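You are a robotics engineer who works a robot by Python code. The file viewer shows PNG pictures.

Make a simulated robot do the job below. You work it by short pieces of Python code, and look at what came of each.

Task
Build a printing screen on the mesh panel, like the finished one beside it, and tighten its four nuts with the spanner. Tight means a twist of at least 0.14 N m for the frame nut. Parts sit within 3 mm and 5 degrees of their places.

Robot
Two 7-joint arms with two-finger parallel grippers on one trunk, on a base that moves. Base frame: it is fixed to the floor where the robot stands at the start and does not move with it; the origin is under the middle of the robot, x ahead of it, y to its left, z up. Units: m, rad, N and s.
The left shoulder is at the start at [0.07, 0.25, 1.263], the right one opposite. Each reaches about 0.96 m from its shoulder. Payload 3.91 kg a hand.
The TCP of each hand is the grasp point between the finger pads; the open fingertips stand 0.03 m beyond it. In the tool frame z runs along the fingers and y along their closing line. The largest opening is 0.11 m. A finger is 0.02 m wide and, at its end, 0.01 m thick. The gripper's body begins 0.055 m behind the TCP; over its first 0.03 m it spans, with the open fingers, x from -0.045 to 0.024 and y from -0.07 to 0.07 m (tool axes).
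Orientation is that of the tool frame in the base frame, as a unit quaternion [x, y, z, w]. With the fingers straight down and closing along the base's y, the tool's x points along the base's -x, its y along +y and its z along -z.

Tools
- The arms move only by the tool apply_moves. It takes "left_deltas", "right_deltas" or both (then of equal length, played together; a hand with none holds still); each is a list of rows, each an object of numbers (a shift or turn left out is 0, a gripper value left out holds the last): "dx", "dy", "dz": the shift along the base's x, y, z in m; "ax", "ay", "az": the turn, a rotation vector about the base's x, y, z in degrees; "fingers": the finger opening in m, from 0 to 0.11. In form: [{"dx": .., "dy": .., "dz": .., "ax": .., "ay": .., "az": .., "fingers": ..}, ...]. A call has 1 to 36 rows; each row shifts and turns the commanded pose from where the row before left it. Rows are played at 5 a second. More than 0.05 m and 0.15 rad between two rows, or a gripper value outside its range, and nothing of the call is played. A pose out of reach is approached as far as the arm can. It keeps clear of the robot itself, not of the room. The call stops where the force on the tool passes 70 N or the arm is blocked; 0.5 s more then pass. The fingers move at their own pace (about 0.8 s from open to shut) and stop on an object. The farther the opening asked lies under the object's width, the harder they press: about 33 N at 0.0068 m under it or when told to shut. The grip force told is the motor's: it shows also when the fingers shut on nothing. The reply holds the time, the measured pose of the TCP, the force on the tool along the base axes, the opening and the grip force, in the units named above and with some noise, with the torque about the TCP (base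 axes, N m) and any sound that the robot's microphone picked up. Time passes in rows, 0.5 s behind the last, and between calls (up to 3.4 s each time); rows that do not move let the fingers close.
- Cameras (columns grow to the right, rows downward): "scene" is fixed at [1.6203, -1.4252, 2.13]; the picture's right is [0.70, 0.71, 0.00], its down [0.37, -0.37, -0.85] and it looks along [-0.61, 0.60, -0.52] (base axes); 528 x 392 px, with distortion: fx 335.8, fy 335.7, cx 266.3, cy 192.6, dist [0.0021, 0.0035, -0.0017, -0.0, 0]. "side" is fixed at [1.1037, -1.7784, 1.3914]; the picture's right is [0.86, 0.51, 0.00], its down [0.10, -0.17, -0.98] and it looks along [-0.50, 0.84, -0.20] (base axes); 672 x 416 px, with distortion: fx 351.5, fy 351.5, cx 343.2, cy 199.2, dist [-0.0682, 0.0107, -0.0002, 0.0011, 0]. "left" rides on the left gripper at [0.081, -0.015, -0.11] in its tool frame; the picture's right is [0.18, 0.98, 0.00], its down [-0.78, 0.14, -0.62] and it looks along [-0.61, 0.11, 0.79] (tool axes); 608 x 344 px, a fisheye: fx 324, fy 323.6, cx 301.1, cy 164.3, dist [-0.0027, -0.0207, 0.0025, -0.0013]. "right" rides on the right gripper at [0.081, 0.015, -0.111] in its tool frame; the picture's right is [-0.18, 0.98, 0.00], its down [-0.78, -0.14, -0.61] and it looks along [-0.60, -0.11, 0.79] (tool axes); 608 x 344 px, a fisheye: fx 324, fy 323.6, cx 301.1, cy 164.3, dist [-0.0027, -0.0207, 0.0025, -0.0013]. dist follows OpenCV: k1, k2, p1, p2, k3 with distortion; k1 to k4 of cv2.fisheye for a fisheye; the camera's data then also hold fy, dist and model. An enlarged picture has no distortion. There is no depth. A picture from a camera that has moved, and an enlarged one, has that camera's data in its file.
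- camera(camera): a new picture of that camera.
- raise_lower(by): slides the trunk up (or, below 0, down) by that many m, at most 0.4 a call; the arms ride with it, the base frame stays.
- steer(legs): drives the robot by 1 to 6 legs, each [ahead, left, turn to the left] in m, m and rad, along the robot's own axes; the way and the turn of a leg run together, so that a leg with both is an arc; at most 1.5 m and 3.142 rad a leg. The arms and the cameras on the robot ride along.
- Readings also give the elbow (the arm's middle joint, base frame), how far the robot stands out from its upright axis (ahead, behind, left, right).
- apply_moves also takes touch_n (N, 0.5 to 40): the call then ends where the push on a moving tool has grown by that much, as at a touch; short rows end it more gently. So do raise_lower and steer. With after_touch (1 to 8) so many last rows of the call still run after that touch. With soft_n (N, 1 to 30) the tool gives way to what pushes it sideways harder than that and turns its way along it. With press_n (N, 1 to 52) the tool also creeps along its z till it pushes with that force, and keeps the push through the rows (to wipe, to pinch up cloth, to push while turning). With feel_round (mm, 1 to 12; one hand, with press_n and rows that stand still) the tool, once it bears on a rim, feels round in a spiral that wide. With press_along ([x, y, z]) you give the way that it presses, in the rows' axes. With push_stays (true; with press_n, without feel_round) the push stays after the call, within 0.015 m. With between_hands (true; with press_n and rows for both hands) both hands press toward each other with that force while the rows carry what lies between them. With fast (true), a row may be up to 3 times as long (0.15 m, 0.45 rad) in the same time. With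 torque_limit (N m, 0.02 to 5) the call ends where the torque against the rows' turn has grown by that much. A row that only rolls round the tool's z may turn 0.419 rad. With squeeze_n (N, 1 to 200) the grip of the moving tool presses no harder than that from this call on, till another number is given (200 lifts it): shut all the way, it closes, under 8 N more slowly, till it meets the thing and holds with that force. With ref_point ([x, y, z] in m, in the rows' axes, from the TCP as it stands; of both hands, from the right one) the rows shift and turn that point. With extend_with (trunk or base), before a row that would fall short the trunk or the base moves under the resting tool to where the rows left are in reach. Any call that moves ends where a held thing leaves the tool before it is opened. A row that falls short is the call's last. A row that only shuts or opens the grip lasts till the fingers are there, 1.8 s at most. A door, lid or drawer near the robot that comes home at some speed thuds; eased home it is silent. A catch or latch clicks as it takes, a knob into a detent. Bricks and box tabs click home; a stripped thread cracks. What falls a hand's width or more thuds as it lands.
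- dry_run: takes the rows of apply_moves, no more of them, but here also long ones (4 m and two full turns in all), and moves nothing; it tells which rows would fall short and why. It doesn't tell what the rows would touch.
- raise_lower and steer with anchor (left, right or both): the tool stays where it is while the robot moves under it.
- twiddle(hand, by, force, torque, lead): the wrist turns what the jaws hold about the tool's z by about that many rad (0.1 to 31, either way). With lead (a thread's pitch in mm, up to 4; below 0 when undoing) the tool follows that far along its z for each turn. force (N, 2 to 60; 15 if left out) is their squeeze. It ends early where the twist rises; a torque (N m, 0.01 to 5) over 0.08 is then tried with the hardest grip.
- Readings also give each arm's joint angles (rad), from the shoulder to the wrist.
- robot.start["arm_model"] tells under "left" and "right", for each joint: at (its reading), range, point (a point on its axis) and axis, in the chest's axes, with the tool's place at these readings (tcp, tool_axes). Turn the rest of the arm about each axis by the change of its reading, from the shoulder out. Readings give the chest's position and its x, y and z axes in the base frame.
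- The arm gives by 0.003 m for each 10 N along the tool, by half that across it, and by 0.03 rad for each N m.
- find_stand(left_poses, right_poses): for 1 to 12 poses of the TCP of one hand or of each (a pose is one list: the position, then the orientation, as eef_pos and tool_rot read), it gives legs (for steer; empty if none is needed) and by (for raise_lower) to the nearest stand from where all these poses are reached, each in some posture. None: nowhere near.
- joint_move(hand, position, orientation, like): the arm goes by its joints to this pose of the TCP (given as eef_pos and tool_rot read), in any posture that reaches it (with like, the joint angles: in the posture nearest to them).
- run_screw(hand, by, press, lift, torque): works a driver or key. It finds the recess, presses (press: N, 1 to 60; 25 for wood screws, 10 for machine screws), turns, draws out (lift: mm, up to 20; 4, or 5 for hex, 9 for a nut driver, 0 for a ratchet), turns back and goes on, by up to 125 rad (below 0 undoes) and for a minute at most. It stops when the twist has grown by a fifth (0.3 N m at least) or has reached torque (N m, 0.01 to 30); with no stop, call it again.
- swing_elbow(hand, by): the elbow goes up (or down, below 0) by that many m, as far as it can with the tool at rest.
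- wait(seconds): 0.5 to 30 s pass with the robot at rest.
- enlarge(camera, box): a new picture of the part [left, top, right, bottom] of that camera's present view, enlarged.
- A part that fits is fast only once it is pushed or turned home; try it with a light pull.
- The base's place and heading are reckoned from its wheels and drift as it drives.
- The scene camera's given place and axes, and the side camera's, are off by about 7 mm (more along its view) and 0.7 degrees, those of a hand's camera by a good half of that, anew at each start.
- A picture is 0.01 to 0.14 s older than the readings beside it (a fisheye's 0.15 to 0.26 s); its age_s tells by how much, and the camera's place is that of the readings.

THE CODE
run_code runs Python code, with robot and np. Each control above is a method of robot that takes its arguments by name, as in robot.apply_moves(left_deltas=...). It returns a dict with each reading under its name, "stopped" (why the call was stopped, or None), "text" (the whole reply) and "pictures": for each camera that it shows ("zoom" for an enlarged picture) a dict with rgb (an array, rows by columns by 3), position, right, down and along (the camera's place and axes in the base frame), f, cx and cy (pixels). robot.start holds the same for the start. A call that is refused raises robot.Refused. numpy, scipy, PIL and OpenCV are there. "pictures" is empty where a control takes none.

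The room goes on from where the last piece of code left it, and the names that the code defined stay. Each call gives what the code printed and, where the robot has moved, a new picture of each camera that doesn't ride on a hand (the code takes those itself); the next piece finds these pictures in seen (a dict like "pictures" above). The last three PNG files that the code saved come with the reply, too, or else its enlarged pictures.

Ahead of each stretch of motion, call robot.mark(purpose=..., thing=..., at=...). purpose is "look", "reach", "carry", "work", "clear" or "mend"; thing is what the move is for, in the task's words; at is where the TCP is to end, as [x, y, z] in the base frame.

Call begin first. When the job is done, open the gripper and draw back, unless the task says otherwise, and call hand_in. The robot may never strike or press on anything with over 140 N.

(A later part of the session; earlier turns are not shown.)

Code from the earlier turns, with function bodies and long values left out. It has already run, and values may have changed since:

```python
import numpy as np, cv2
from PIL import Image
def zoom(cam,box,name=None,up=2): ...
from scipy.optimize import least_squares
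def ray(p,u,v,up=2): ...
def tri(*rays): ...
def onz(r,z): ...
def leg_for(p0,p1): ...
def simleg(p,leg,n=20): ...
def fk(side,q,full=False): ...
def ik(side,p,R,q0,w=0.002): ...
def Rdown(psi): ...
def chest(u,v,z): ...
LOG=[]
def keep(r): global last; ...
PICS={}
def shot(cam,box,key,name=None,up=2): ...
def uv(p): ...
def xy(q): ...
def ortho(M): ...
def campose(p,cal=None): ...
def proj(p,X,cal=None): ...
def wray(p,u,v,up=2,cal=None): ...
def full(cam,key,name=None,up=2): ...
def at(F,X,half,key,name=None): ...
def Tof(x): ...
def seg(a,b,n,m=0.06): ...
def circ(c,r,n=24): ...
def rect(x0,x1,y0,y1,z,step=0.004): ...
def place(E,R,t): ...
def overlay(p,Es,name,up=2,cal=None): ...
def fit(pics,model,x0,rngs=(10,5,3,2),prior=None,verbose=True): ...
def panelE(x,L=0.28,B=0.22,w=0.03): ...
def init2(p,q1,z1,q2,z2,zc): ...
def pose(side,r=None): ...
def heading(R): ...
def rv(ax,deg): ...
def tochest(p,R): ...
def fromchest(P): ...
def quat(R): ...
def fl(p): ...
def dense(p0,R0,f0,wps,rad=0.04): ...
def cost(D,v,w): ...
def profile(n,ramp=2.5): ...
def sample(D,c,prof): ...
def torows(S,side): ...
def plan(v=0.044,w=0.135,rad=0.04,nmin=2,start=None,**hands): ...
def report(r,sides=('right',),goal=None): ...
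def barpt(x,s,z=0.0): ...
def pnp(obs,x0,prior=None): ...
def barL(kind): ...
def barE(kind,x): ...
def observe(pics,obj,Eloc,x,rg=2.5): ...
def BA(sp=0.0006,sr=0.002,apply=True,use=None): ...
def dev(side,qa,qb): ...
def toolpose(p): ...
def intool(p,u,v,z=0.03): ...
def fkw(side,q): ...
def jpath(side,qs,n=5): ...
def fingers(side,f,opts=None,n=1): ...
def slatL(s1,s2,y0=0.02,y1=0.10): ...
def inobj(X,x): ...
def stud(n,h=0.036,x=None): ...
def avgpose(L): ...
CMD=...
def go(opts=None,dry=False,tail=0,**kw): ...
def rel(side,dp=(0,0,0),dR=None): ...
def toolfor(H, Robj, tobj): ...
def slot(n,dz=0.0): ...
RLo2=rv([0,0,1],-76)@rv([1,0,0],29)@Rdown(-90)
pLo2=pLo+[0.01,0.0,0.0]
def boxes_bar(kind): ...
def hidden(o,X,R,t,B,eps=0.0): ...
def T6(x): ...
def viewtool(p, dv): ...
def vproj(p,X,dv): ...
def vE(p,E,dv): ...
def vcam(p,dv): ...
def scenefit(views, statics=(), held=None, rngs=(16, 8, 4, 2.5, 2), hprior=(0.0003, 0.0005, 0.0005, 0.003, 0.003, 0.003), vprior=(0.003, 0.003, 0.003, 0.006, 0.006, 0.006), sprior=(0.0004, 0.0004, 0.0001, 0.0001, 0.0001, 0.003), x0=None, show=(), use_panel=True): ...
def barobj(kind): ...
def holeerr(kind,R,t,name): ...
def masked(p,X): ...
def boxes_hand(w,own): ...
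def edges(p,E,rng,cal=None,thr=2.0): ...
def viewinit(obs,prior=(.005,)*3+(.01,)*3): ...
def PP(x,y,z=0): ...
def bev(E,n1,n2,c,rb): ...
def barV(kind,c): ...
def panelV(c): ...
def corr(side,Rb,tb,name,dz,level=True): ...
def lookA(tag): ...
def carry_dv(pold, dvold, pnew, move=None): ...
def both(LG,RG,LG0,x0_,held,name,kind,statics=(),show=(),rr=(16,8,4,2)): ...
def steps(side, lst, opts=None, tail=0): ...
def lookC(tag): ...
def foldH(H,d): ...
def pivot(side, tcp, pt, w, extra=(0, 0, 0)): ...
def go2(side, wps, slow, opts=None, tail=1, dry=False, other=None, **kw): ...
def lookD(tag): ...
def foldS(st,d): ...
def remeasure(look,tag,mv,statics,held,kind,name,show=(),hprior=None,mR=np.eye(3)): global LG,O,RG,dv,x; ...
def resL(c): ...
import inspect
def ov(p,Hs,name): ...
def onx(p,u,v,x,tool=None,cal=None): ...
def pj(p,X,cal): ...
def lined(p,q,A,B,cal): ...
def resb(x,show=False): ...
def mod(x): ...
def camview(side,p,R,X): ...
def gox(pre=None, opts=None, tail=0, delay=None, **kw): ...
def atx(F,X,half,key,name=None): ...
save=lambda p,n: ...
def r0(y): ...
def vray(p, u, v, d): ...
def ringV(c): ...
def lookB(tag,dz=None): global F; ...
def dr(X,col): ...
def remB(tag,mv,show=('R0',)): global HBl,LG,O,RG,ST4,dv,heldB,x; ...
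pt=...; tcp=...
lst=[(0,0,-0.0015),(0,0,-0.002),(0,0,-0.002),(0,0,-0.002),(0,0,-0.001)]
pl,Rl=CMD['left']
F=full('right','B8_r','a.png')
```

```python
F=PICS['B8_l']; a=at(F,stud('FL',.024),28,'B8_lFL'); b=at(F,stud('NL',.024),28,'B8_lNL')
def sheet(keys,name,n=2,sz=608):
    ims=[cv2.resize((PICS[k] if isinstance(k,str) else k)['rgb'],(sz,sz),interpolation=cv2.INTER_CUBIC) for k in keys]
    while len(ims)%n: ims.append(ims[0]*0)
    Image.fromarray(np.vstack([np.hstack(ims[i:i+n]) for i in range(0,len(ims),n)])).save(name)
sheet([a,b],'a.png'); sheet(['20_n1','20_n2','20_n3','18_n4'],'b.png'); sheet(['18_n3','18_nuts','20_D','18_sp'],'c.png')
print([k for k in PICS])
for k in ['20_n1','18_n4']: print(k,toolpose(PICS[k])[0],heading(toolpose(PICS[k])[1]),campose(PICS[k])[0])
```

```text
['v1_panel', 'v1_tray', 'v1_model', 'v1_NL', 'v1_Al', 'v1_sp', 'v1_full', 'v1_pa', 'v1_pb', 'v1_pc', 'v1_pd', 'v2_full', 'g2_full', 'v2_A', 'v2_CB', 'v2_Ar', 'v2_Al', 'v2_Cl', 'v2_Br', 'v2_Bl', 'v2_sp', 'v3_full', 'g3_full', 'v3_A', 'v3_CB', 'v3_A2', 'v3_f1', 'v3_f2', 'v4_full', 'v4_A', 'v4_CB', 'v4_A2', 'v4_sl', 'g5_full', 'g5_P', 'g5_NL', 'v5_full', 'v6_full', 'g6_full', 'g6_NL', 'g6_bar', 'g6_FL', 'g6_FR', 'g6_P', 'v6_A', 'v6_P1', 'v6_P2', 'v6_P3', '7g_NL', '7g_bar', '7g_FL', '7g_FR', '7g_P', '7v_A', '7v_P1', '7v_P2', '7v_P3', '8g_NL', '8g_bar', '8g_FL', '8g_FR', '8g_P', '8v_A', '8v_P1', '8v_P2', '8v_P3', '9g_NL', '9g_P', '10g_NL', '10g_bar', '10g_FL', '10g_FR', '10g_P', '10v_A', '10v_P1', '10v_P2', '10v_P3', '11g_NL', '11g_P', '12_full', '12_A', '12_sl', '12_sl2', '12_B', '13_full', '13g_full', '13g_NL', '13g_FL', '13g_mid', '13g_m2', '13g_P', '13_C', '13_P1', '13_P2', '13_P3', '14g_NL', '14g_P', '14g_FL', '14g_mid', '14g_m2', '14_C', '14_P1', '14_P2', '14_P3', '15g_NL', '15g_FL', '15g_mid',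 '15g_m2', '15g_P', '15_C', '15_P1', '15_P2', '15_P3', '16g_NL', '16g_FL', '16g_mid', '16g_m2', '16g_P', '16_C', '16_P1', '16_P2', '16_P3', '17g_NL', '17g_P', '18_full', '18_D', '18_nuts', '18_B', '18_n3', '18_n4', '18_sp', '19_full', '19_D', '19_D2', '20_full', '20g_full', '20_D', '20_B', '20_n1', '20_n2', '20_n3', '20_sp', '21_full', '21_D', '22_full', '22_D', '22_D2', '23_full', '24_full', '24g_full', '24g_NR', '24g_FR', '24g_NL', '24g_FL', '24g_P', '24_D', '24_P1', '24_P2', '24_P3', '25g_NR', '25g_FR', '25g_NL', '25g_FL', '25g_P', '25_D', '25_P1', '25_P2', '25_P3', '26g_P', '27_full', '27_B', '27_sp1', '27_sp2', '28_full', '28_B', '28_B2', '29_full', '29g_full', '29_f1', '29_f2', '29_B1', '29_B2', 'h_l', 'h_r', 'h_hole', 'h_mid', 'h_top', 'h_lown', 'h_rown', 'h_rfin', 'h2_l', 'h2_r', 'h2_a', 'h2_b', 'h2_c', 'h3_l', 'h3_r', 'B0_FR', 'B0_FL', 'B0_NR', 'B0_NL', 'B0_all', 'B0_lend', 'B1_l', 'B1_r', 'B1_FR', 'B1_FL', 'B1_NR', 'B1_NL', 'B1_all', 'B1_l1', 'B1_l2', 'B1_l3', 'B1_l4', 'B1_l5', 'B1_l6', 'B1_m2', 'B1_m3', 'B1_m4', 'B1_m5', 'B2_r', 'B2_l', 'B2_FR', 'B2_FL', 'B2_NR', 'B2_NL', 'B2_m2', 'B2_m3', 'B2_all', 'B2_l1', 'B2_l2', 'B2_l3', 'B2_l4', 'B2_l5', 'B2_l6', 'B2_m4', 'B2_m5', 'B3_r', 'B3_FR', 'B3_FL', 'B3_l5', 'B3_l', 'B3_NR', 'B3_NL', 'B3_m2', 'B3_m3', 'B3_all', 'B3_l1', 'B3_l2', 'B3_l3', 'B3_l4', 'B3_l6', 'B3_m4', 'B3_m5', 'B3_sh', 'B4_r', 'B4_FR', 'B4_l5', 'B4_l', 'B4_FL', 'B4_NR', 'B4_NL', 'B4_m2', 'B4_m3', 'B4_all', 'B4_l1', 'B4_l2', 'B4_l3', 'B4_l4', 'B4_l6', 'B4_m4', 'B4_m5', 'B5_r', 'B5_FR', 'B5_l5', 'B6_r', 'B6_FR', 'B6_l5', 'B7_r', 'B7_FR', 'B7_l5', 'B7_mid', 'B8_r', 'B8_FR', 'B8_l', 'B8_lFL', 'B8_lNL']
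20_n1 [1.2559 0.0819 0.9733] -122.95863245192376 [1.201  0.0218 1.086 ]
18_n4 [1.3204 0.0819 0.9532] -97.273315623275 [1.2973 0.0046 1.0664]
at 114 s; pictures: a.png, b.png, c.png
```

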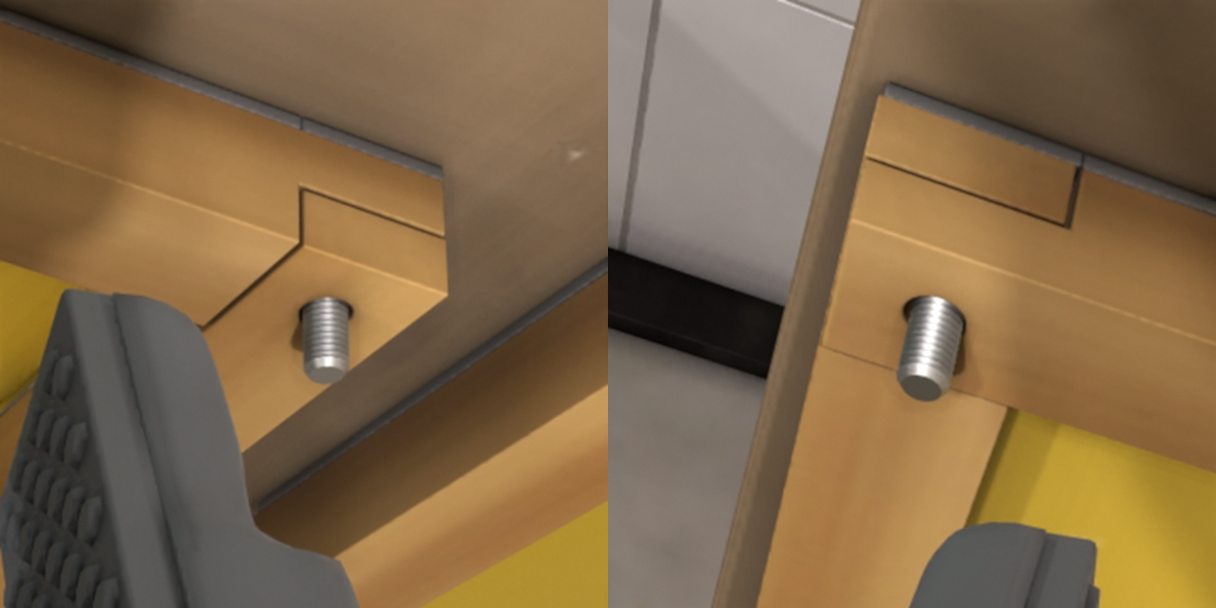

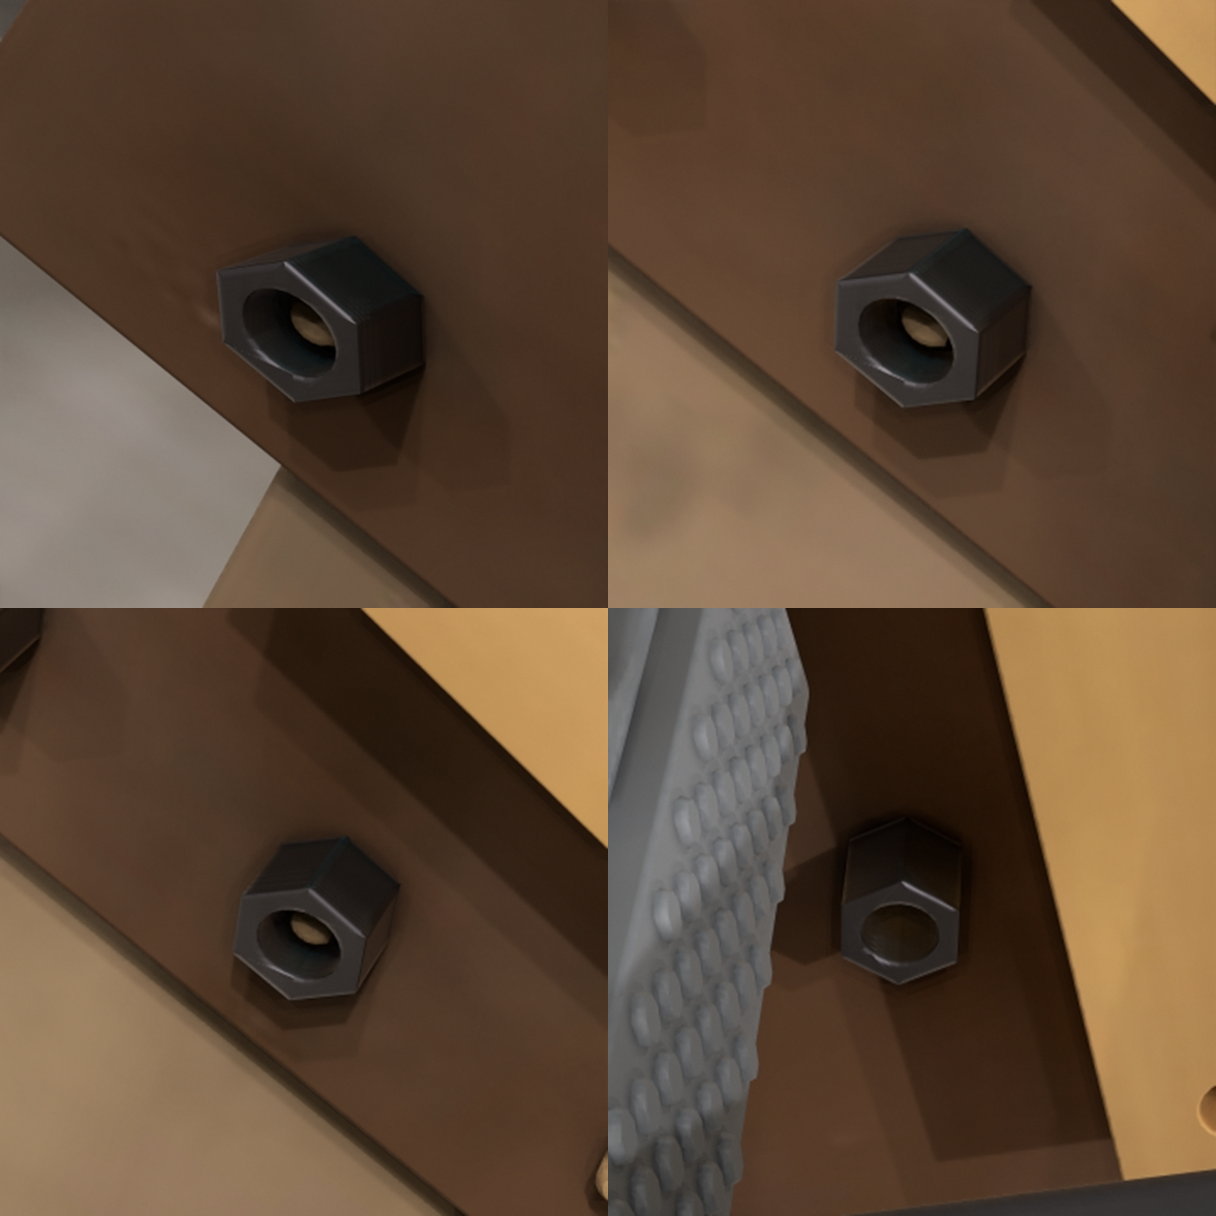

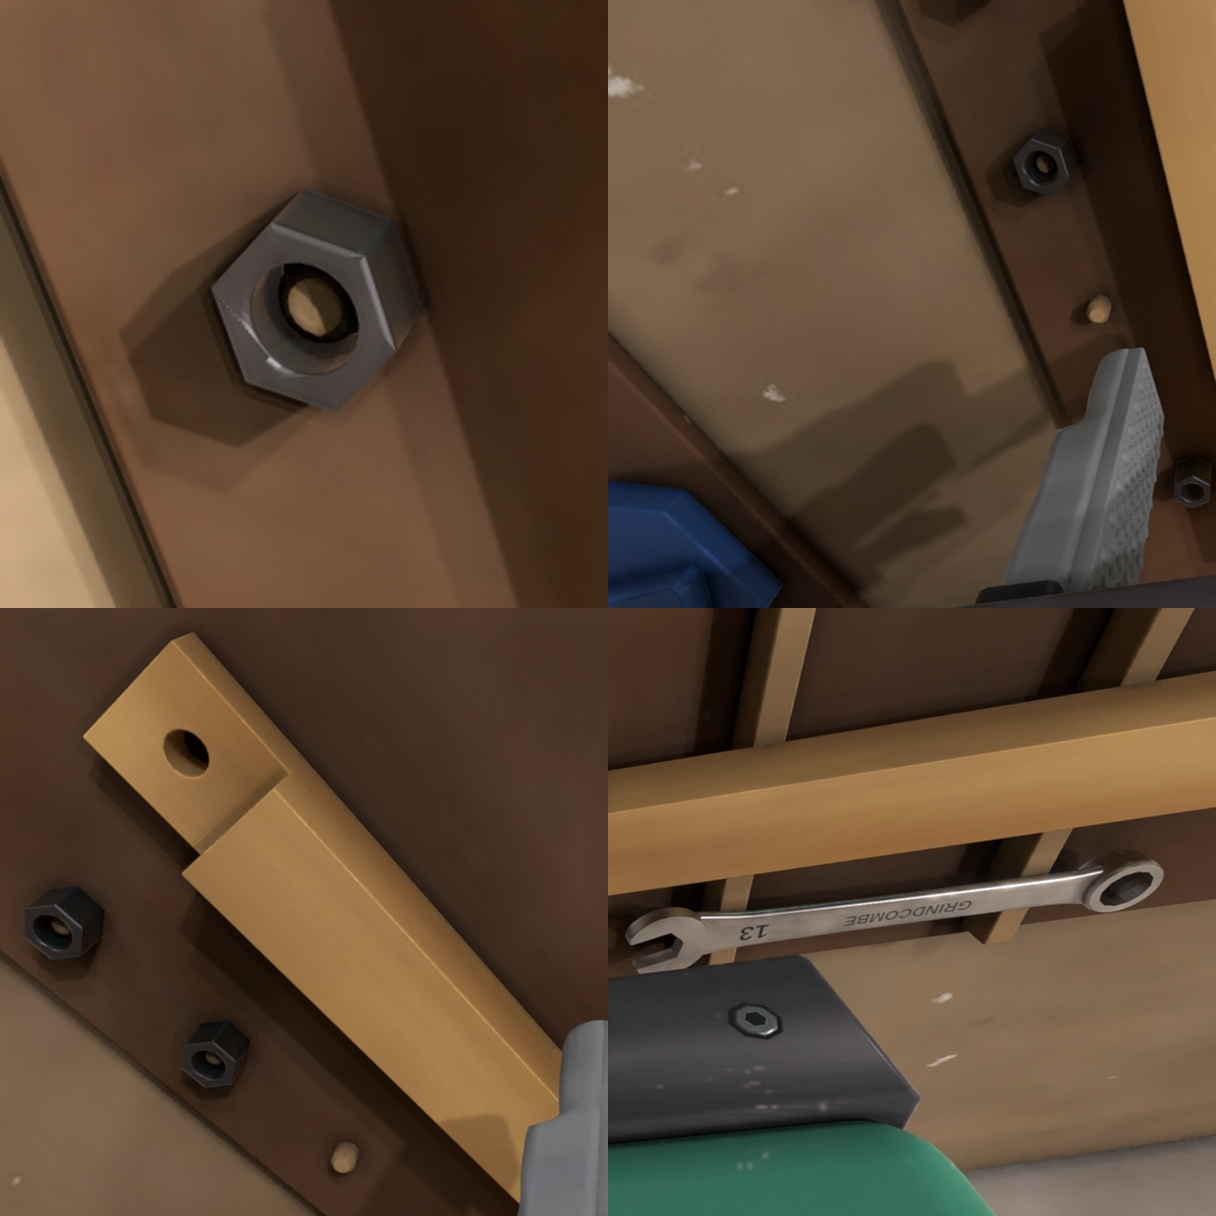

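```python
def hexpts(z,af=0.013): 
    a=np.radians(np.arange(6)*60+30); return np.c_[np.cos(a),np.sin(a),0*a]*af/np.sqrt(3)+[0,0,z]   # flats face +-x
def nutinit(p,top,bot,z0,ray=None):
    # top: pixel corners (native zoom px) in order round the nut, bot: {index:pixel}
    P=np.array([onz(wray(p,*q,up=1),z0+0.012) for q in top]); c=P.mean(0); d=P-c; a=np.arctan2(d[:,1],d[:,0]); sg=np.sign(np.cross(d[0],d[1])[2])
    def res(y):
        R=rv([0,0,1],np.degrees(y[2])); idx=[(int(sg)*i)%6 for i in range(6)]
        T=hexpts(y[4],y[3])[idx]@R.T+[y[0],y[1],z0]; B=hexpts(0,y[3])[idx]@R.T+[y[0],y[1],z0]
        return np.r_[(proj(p,T)-np.array(top)).ravel(),np.concatenate([proj(p,B[i])-q for i,q in bot.items()])]
    s=least_squares(res,[c[0],c[1],a[0]-np.pi/6,0.013,0.012],x_scale=1e-3); y=s.x
    print('u,v',y[:2].round(4),'flat normal deg',round(np.degrees(y[2])%60,1),'AF',round(y[3]*1e3,2),'H',round(y[4]*1e3,2),'rms',np.sqrt(np.mean(s.fun**2)).round(2)); return y
N={}
N[1]=nutinit(PICS['20_n1'],[(217,270),(286,262),(357,323),(360,394),(295,402),(224,344)],{1:(355,236),2:(423,295),3:(425,366)},0.859)
N[2]=nutinit(PICS['20_n2'],[(230,281),(303,272),(370,332),(367,401),(296,408),(228,350)],{1:(358,228),2:(423,286),3:(418,354)},0.859)
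N[3]=nutinit(PICS['20_n3'],[(243,286),(310,280),(366,328),(357,385),(291,392),(234,346)],{1:(347,229),2:(400,276),0:(281,234)},0.859)
nutinit(PICS['18_n3'],[(273,222),(364,255),(394,351),(336,411),(244,382),(211,287)],{0:(306,190),1:(396,221),2:(424,315)},0.859)
N[4]=nutinit(PICS['18_n4'],[(233,302),(294,273),(351,303),(349,349),(291,376),(233,348)],{0:(240,237),1:(298,208),2:(356,238)},0.859)
pr,Rr=CMD['right']; print(pr,last['right_joint angles'])
for n in (1,2,3,4):
  for hd in (N[n][2]*180/np.pi%60+90+np.array([0,60,120])):
    print(n,round(hd),end=' '); go(right=[(np.array([1.2,0.05,1.02]),rv([0,1,0],20)@Rdown(180)),(np.array([N[n][0],N[n][1],0.89]),Rdown(hd))],dry=True)
```

```text
u,v [ 1.3567 -0.0524] flat normal deg 53.7 AF 13.09 H 11.72 rms 0.94
u,v [ 1.3617 -0.0072] flat normal deg 53.8 AF 13.08 H 11.68 rms 0.98
u,v [1.3666 0.0379] flat normal deg 54.0 AF 13.07 H 11.78 rms 0.91
u,v [1.3632 0.0382] flat normal deg 52.5 AF 13.06 H 11.82 rms 1.46
u,v [1.3635 0.156 ] flat normal deg 40.0 AF 13.09 H 11.55 rms 1.83
[0.995 0.075 0.995] [0.618, 1.175, -0.911, 1.766, -0.675, 0.894, -1.522]
1 144 15 rows every row is in reach
1 204 15 rows every row is in reach
1 264 21 rows every row is in reach
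2 144 15 rows every row is in reach
2 204 14 rows every row is in reach
2 264 21 rows every row is in reach
3 144 15 rows every row is in reach
3 204 14 rows every row is in reach
3 264 21 rows every row is in reach
4 130 16 rows every row is in reach
4 190 15 rows every row is in reach
4 250 19 rows every row is in reach
at 114 s; pictures: scene, side
```

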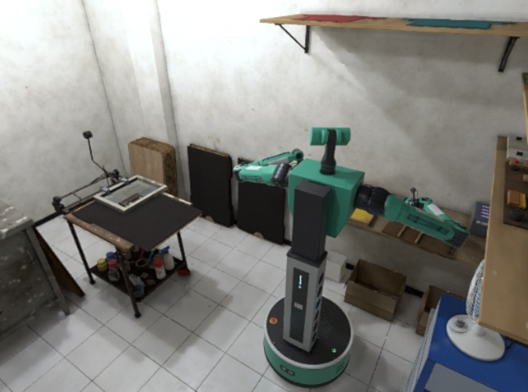

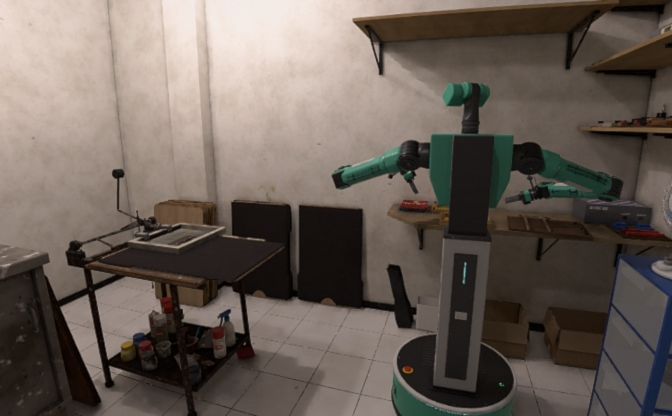

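```python
for i,st in enumerate(LOG):
    p=uv(st['right_eef_pos'])
    if p[0]>1.1: print(i,p.round(3),round(heading(pose('right',st)[1])),uv(st['right_elbow']).round(3),st['right_joint angles'])
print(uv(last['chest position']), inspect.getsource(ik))
s1=zoom('scene',[380,180,528,340],'a.png'); s2=zoom('side',[540,130,672,290],'b.png'); s3=shot('left',[0,150,120,320],'fanL','c.png')
```

```text
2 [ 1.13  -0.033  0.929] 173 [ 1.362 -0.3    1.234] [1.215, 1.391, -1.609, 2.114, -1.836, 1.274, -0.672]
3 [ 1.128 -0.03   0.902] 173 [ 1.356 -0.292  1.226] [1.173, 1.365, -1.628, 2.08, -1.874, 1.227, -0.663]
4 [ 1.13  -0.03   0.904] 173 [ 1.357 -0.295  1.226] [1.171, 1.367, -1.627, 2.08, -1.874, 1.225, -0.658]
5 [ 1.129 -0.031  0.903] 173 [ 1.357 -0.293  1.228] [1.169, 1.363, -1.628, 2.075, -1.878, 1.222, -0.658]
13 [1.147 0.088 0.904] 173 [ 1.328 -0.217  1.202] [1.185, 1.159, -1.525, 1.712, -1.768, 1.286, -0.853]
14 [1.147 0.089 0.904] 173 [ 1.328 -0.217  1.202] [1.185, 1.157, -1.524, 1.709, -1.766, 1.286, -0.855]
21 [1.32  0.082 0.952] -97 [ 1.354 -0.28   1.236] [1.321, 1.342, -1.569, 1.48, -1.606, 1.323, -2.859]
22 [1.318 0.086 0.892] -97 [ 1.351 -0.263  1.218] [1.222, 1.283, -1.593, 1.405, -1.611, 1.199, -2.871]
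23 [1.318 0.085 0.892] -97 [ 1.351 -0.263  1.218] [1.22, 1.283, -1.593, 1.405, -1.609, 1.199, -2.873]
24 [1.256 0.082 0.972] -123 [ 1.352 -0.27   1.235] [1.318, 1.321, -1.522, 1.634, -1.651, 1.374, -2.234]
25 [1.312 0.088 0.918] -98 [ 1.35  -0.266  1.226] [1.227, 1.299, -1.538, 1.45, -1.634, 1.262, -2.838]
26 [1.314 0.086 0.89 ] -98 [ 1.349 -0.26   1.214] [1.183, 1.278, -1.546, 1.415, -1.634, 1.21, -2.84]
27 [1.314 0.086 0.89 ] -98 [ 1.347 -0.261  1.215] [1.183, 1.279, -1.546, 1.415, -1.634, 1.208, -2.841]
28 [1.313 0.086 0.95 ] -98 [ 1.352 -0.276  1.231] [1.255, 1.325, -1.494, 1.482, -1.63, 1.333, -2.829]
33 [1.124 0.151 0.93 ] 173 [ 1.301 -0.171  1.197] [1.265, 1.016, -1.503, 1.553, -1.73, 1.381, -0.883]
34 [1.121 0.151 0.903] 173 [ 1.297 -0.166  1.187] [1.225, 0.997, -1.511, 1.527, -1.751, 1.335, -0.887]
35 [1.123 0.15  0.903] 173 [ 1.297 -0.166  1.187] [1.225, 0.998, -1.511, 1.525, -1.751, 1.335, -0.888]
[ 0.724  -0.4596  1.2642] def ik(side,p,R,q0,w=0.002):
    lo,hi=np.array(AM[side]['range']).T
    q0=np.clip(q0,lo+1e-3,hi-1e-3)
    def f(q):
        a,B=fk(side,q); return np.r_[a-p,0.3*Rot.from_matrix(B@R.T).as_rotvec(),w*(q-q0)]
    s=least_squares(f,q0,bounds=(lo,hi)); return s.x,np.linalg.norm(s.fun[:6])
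at 114 s; pictures: a.png, b.png, c.png
```

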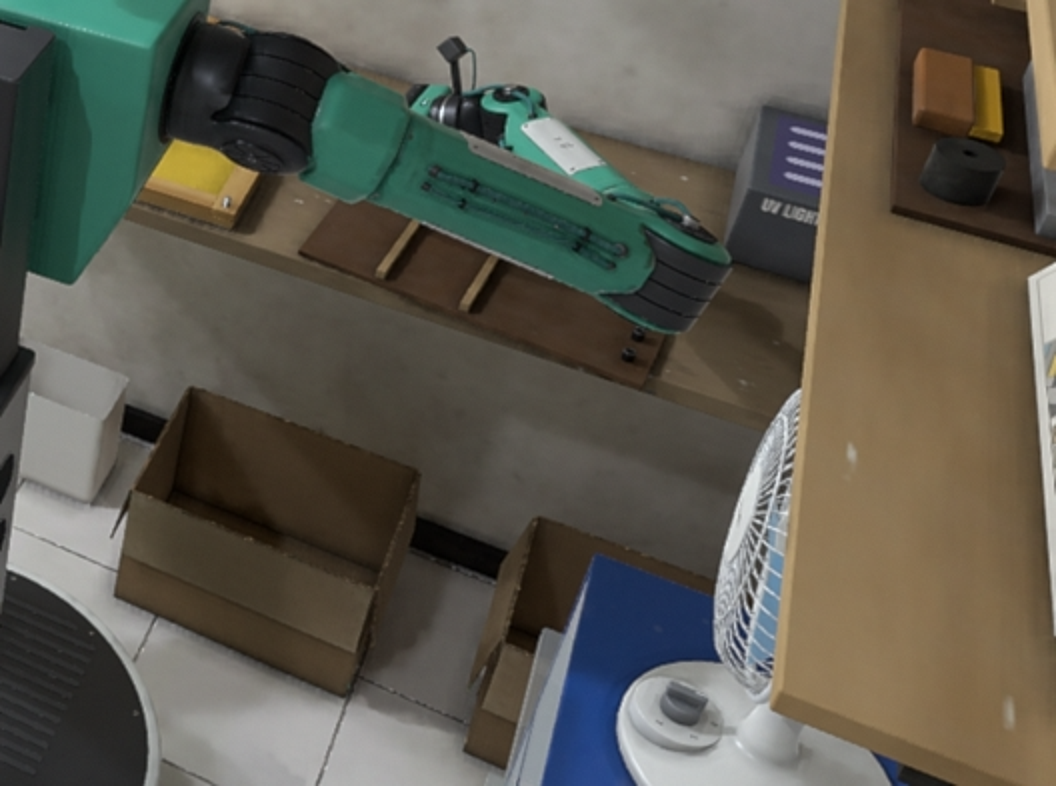

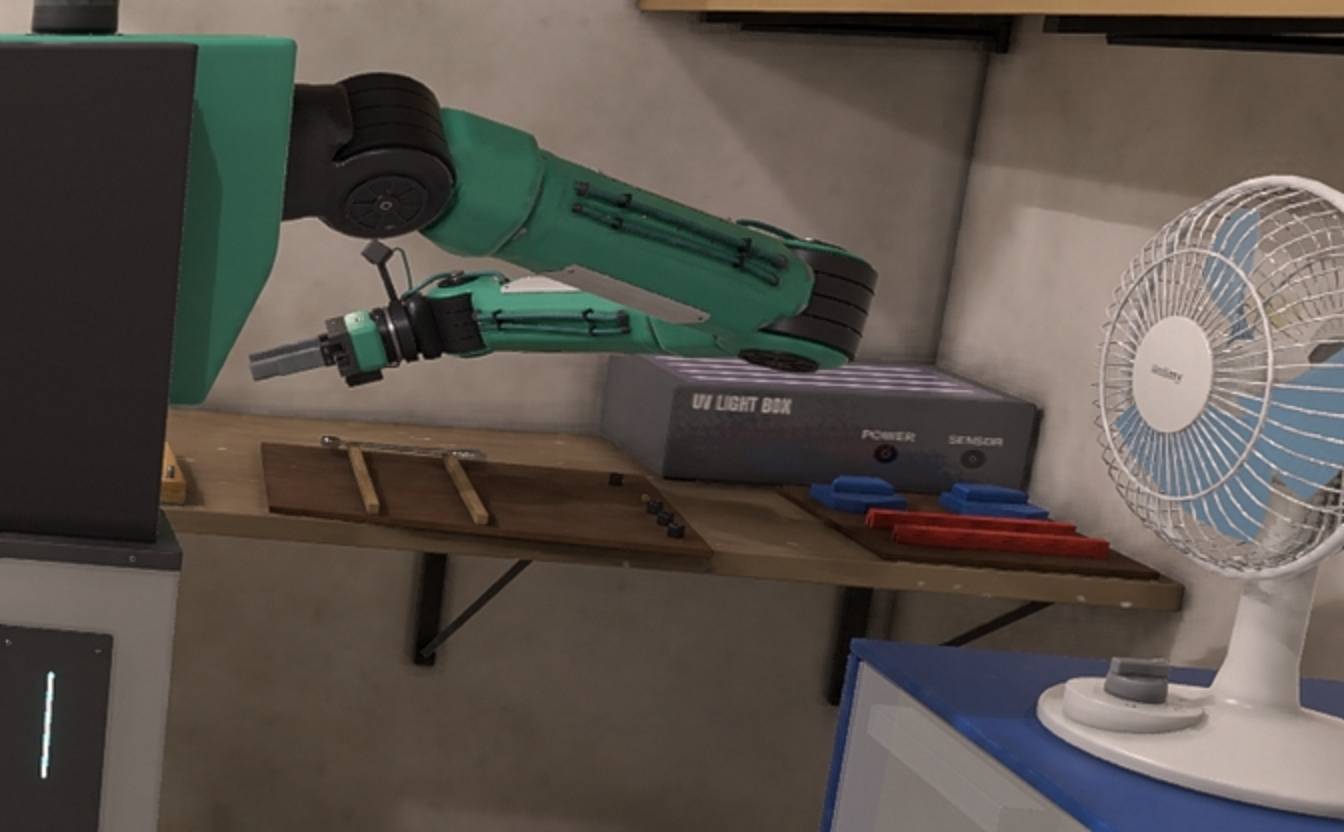

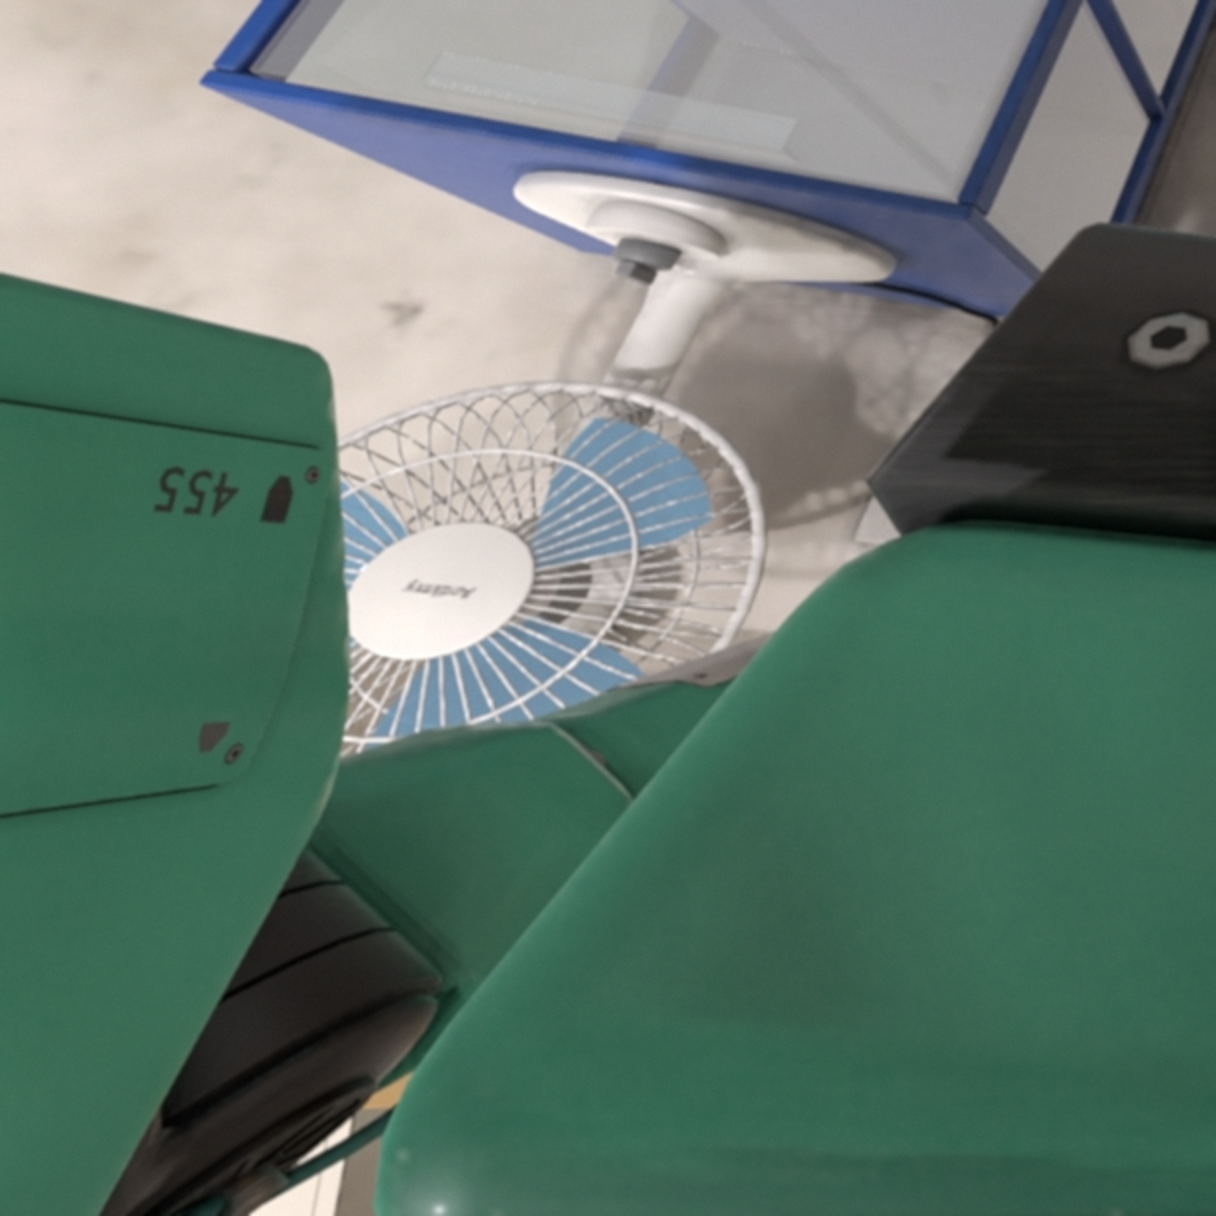

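```python
ZT=0.859; ZG=0.0302
def hover_nut(n,hd,via,pos=None):
    c=np.array([*(N[n][:2] if pos is None else pos),ZT+ZG]); 
    robot.mark(purpose='reach',thing='nut',at=fl(c))
    slow=[(-0.0015,0.0015,-0.006),(-0.001,0.001,-0.004),(-0.0005,0.0005,-0.003)]
    ph=c+[0.0015,-0.0015,0.024]-np.sum(slow,0)
    return go2('right',via+[(ph,Rdown(hd),0.027)],slow,tail=2)
N[1][:2]+=[-0.0015,0]; N[2][:2]+=[-0.0015,0]; N[3][:2]+=[-0.0015,0]
hover_nut(1,143.5,[(np.array([1.22,0.0,1.0]),rv([0,1,0],18)@Rdown(156),0.034)])
F=full('right','n1h','a.png'); at(F,[*N[1][:2],ZT+0.008],30,'n1h_z','b.png')
```

```text
right [ 1.3556 -0.0549  0.9142] hd 143.58 zax [-0.0027  0.0036 -1.    ] F [ 0.5  0.2 -0.6] T [-0.03 -0.02  0.02] w 0.0272 g 0.2  err mm [-1.1269 -1.0141  1.    ] deg [0.2038 0.1552 0.0801] 
   q [0.609, 1.644, -1.093, 1.724, -1.583, 1.077, -0.824] elb [ 1.3731 -0.384   1.2806]
  t 117.5 chest z 1.2647 {'stopped': None, 'left_mean force': [0.0, 0.09, 0.17], 'right_mean force': [-0.09, 0.16, 0.11], "right joints allow a turn about the tool's z of": [3.84, -2.094]}
at 118 s; pictures: scene, side, a.png, b.png
```

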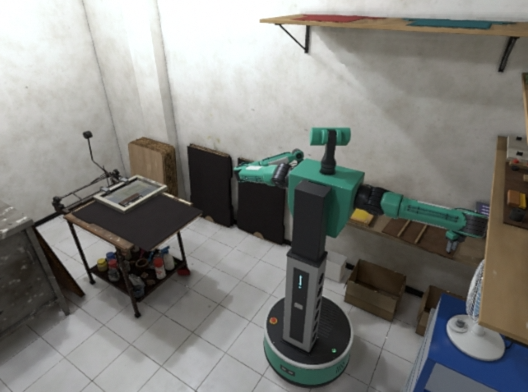

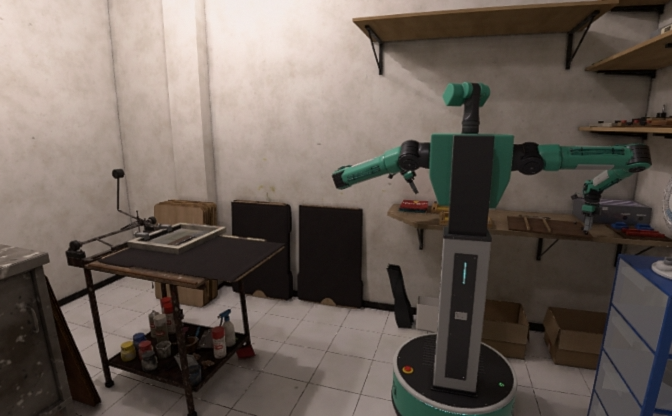

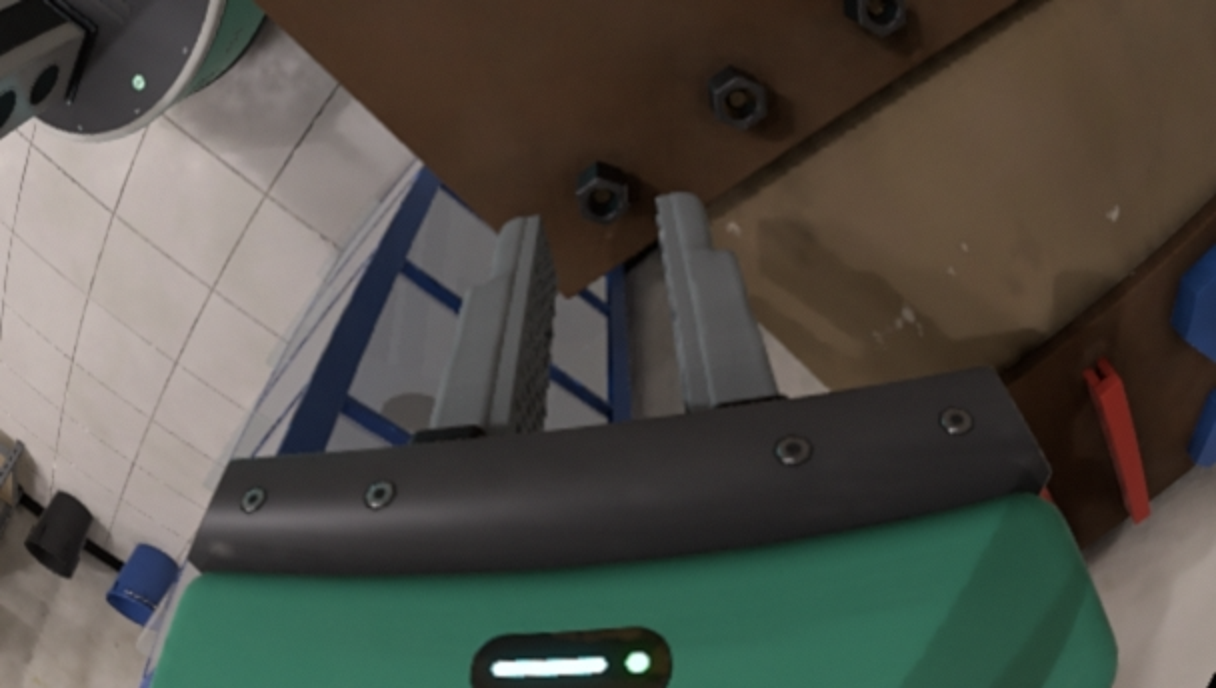

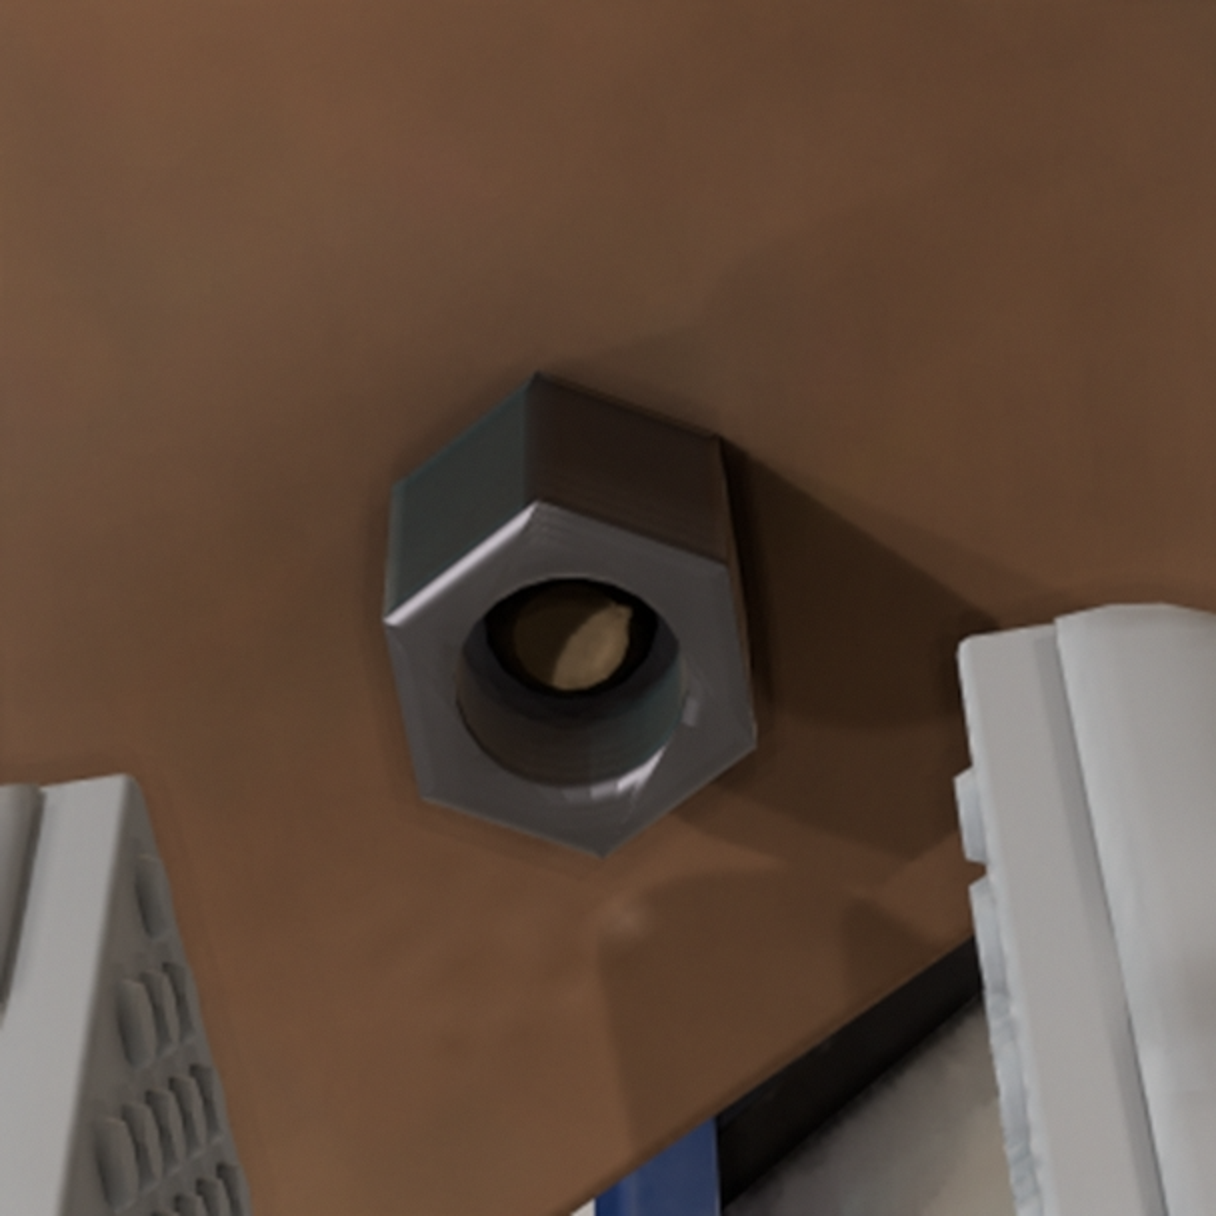

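```python
NH=0.0118; AF=0.0130; RBORE=0.0043
def nutV(c,af=None,bore=True):
    af=af or AF; T=hexpts(NH,af); B=hexpts(0,af); E=[]; Z=np.array([0,0,1.]); face=[]
    for i in range(6):
        j=(i+1)%6; m=(B[i]+B[j])/2; n=m/np.linalg.norm(m); f=(c-m)@n>0; face.append(f)
        E.append(seg(B[i],B[j],10,0.12) if f else seg(T[i],T[j],10,0.12))
    for i in range(6):
        if face[i]!=face[i-1]: E.append(seg(B[i],T[i],10,0.12))
    if bore: E.append(circ((0,0,NH),RBORE,28))
    return np.vstack(E)
def nutfit(pics,y0,prior=(.005,.005,.002,.2),rngs=(20,10,5,3),show=None):
    o=campose(pics[0])[0]
    def mod(y):
        R,t=Tof(y); return place(nutV(R.T@(o-t)),R,t)
    y=fit(pics,mod,y0,rngs=rngs,prior=prior)
    if show: overlay(pics[0],mod(y),show)
    return y
def intoolN(y,p):
    t,R=toolpose(p); Rn,tn=Tof(y); d=R.T@(tn-t); fl_=(np.degrees(y[3])-(heading(R)+90)+30)%60-30
    print('nut bottom in tool mm',(d*1e3).round(2),' work offset',((tn-t)*1e3).round(2),'flats off deg',round(fl_,2)); return tn-t,fl_
p=PICS['n1h_z']
y=nutinit(p,[(q[0]/2,q[1]/2) for q in [(386,622),(537,501),(727,568),(755,746),(604,857),(424,798)]],{0:(197,243),1:(270,186),2:(360,218)},ZT)
y1=nutfit([p],[y[0],y[1],ZT,y[2]],prior=(.005,.005,.01,.2),rngs=(8,4,2),show='a.png'); intoolN(y1,p)
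y1=nutfit([p],[y[0],y[1],ZT,y[2]],prior=(.005,.005,1e-5,.2),rngs=(8,4,2)); intoolN(y1,p)
F=PICS['n1h']; p2=at(F,[*N[2][:2],ZT+0.008],30,'n1h_2'); p3=atx(F,[*N[3][:2],ZT+0.008],30,'n1h_3')
for k,pp in ((2,p2),(3,p3)):
    yy=nutfit([pp],[N[k][0]+y1[0]-N[1][0],N[k][1]+y1[1]-N[1][1],ZT,N[k][2]],prior=(.005,.005,1e-5,.2),show=f'b{k}.png'); N[k]=np.array([yy[0],yy[1],yy[3]])
```

```text
u,v [ 1.3544 -0.0536] flat normal deg 53.0 AF 13.0 H 11.99 rms 0.45
fit [ 1.3538 -0.0531  0.8608 -3.2649] n [102] med 0.22
nut bottom in tool mm [ 2.43 -0.28 53.87]  work offset [ -2.25   1.4  -53.86] flats off deg -0.7
fit [ 1.3538 -0.0531  0.8608 -3.2648] n [101] med 0.22
nut bottom in tool mm [ 2.42 -0.28 53.88]  work offset [ -2.24   1.39 -53.87] flats off deg -0.69
fit [ 1.36   -0.0086  0.859  -2.2158] n [101] med 0.578
fit [ 1.3648  0.037   0.859  -2.2138] n [55] med 0.226
at 118 s; pictures: a.png, b2.png, b3.png
```

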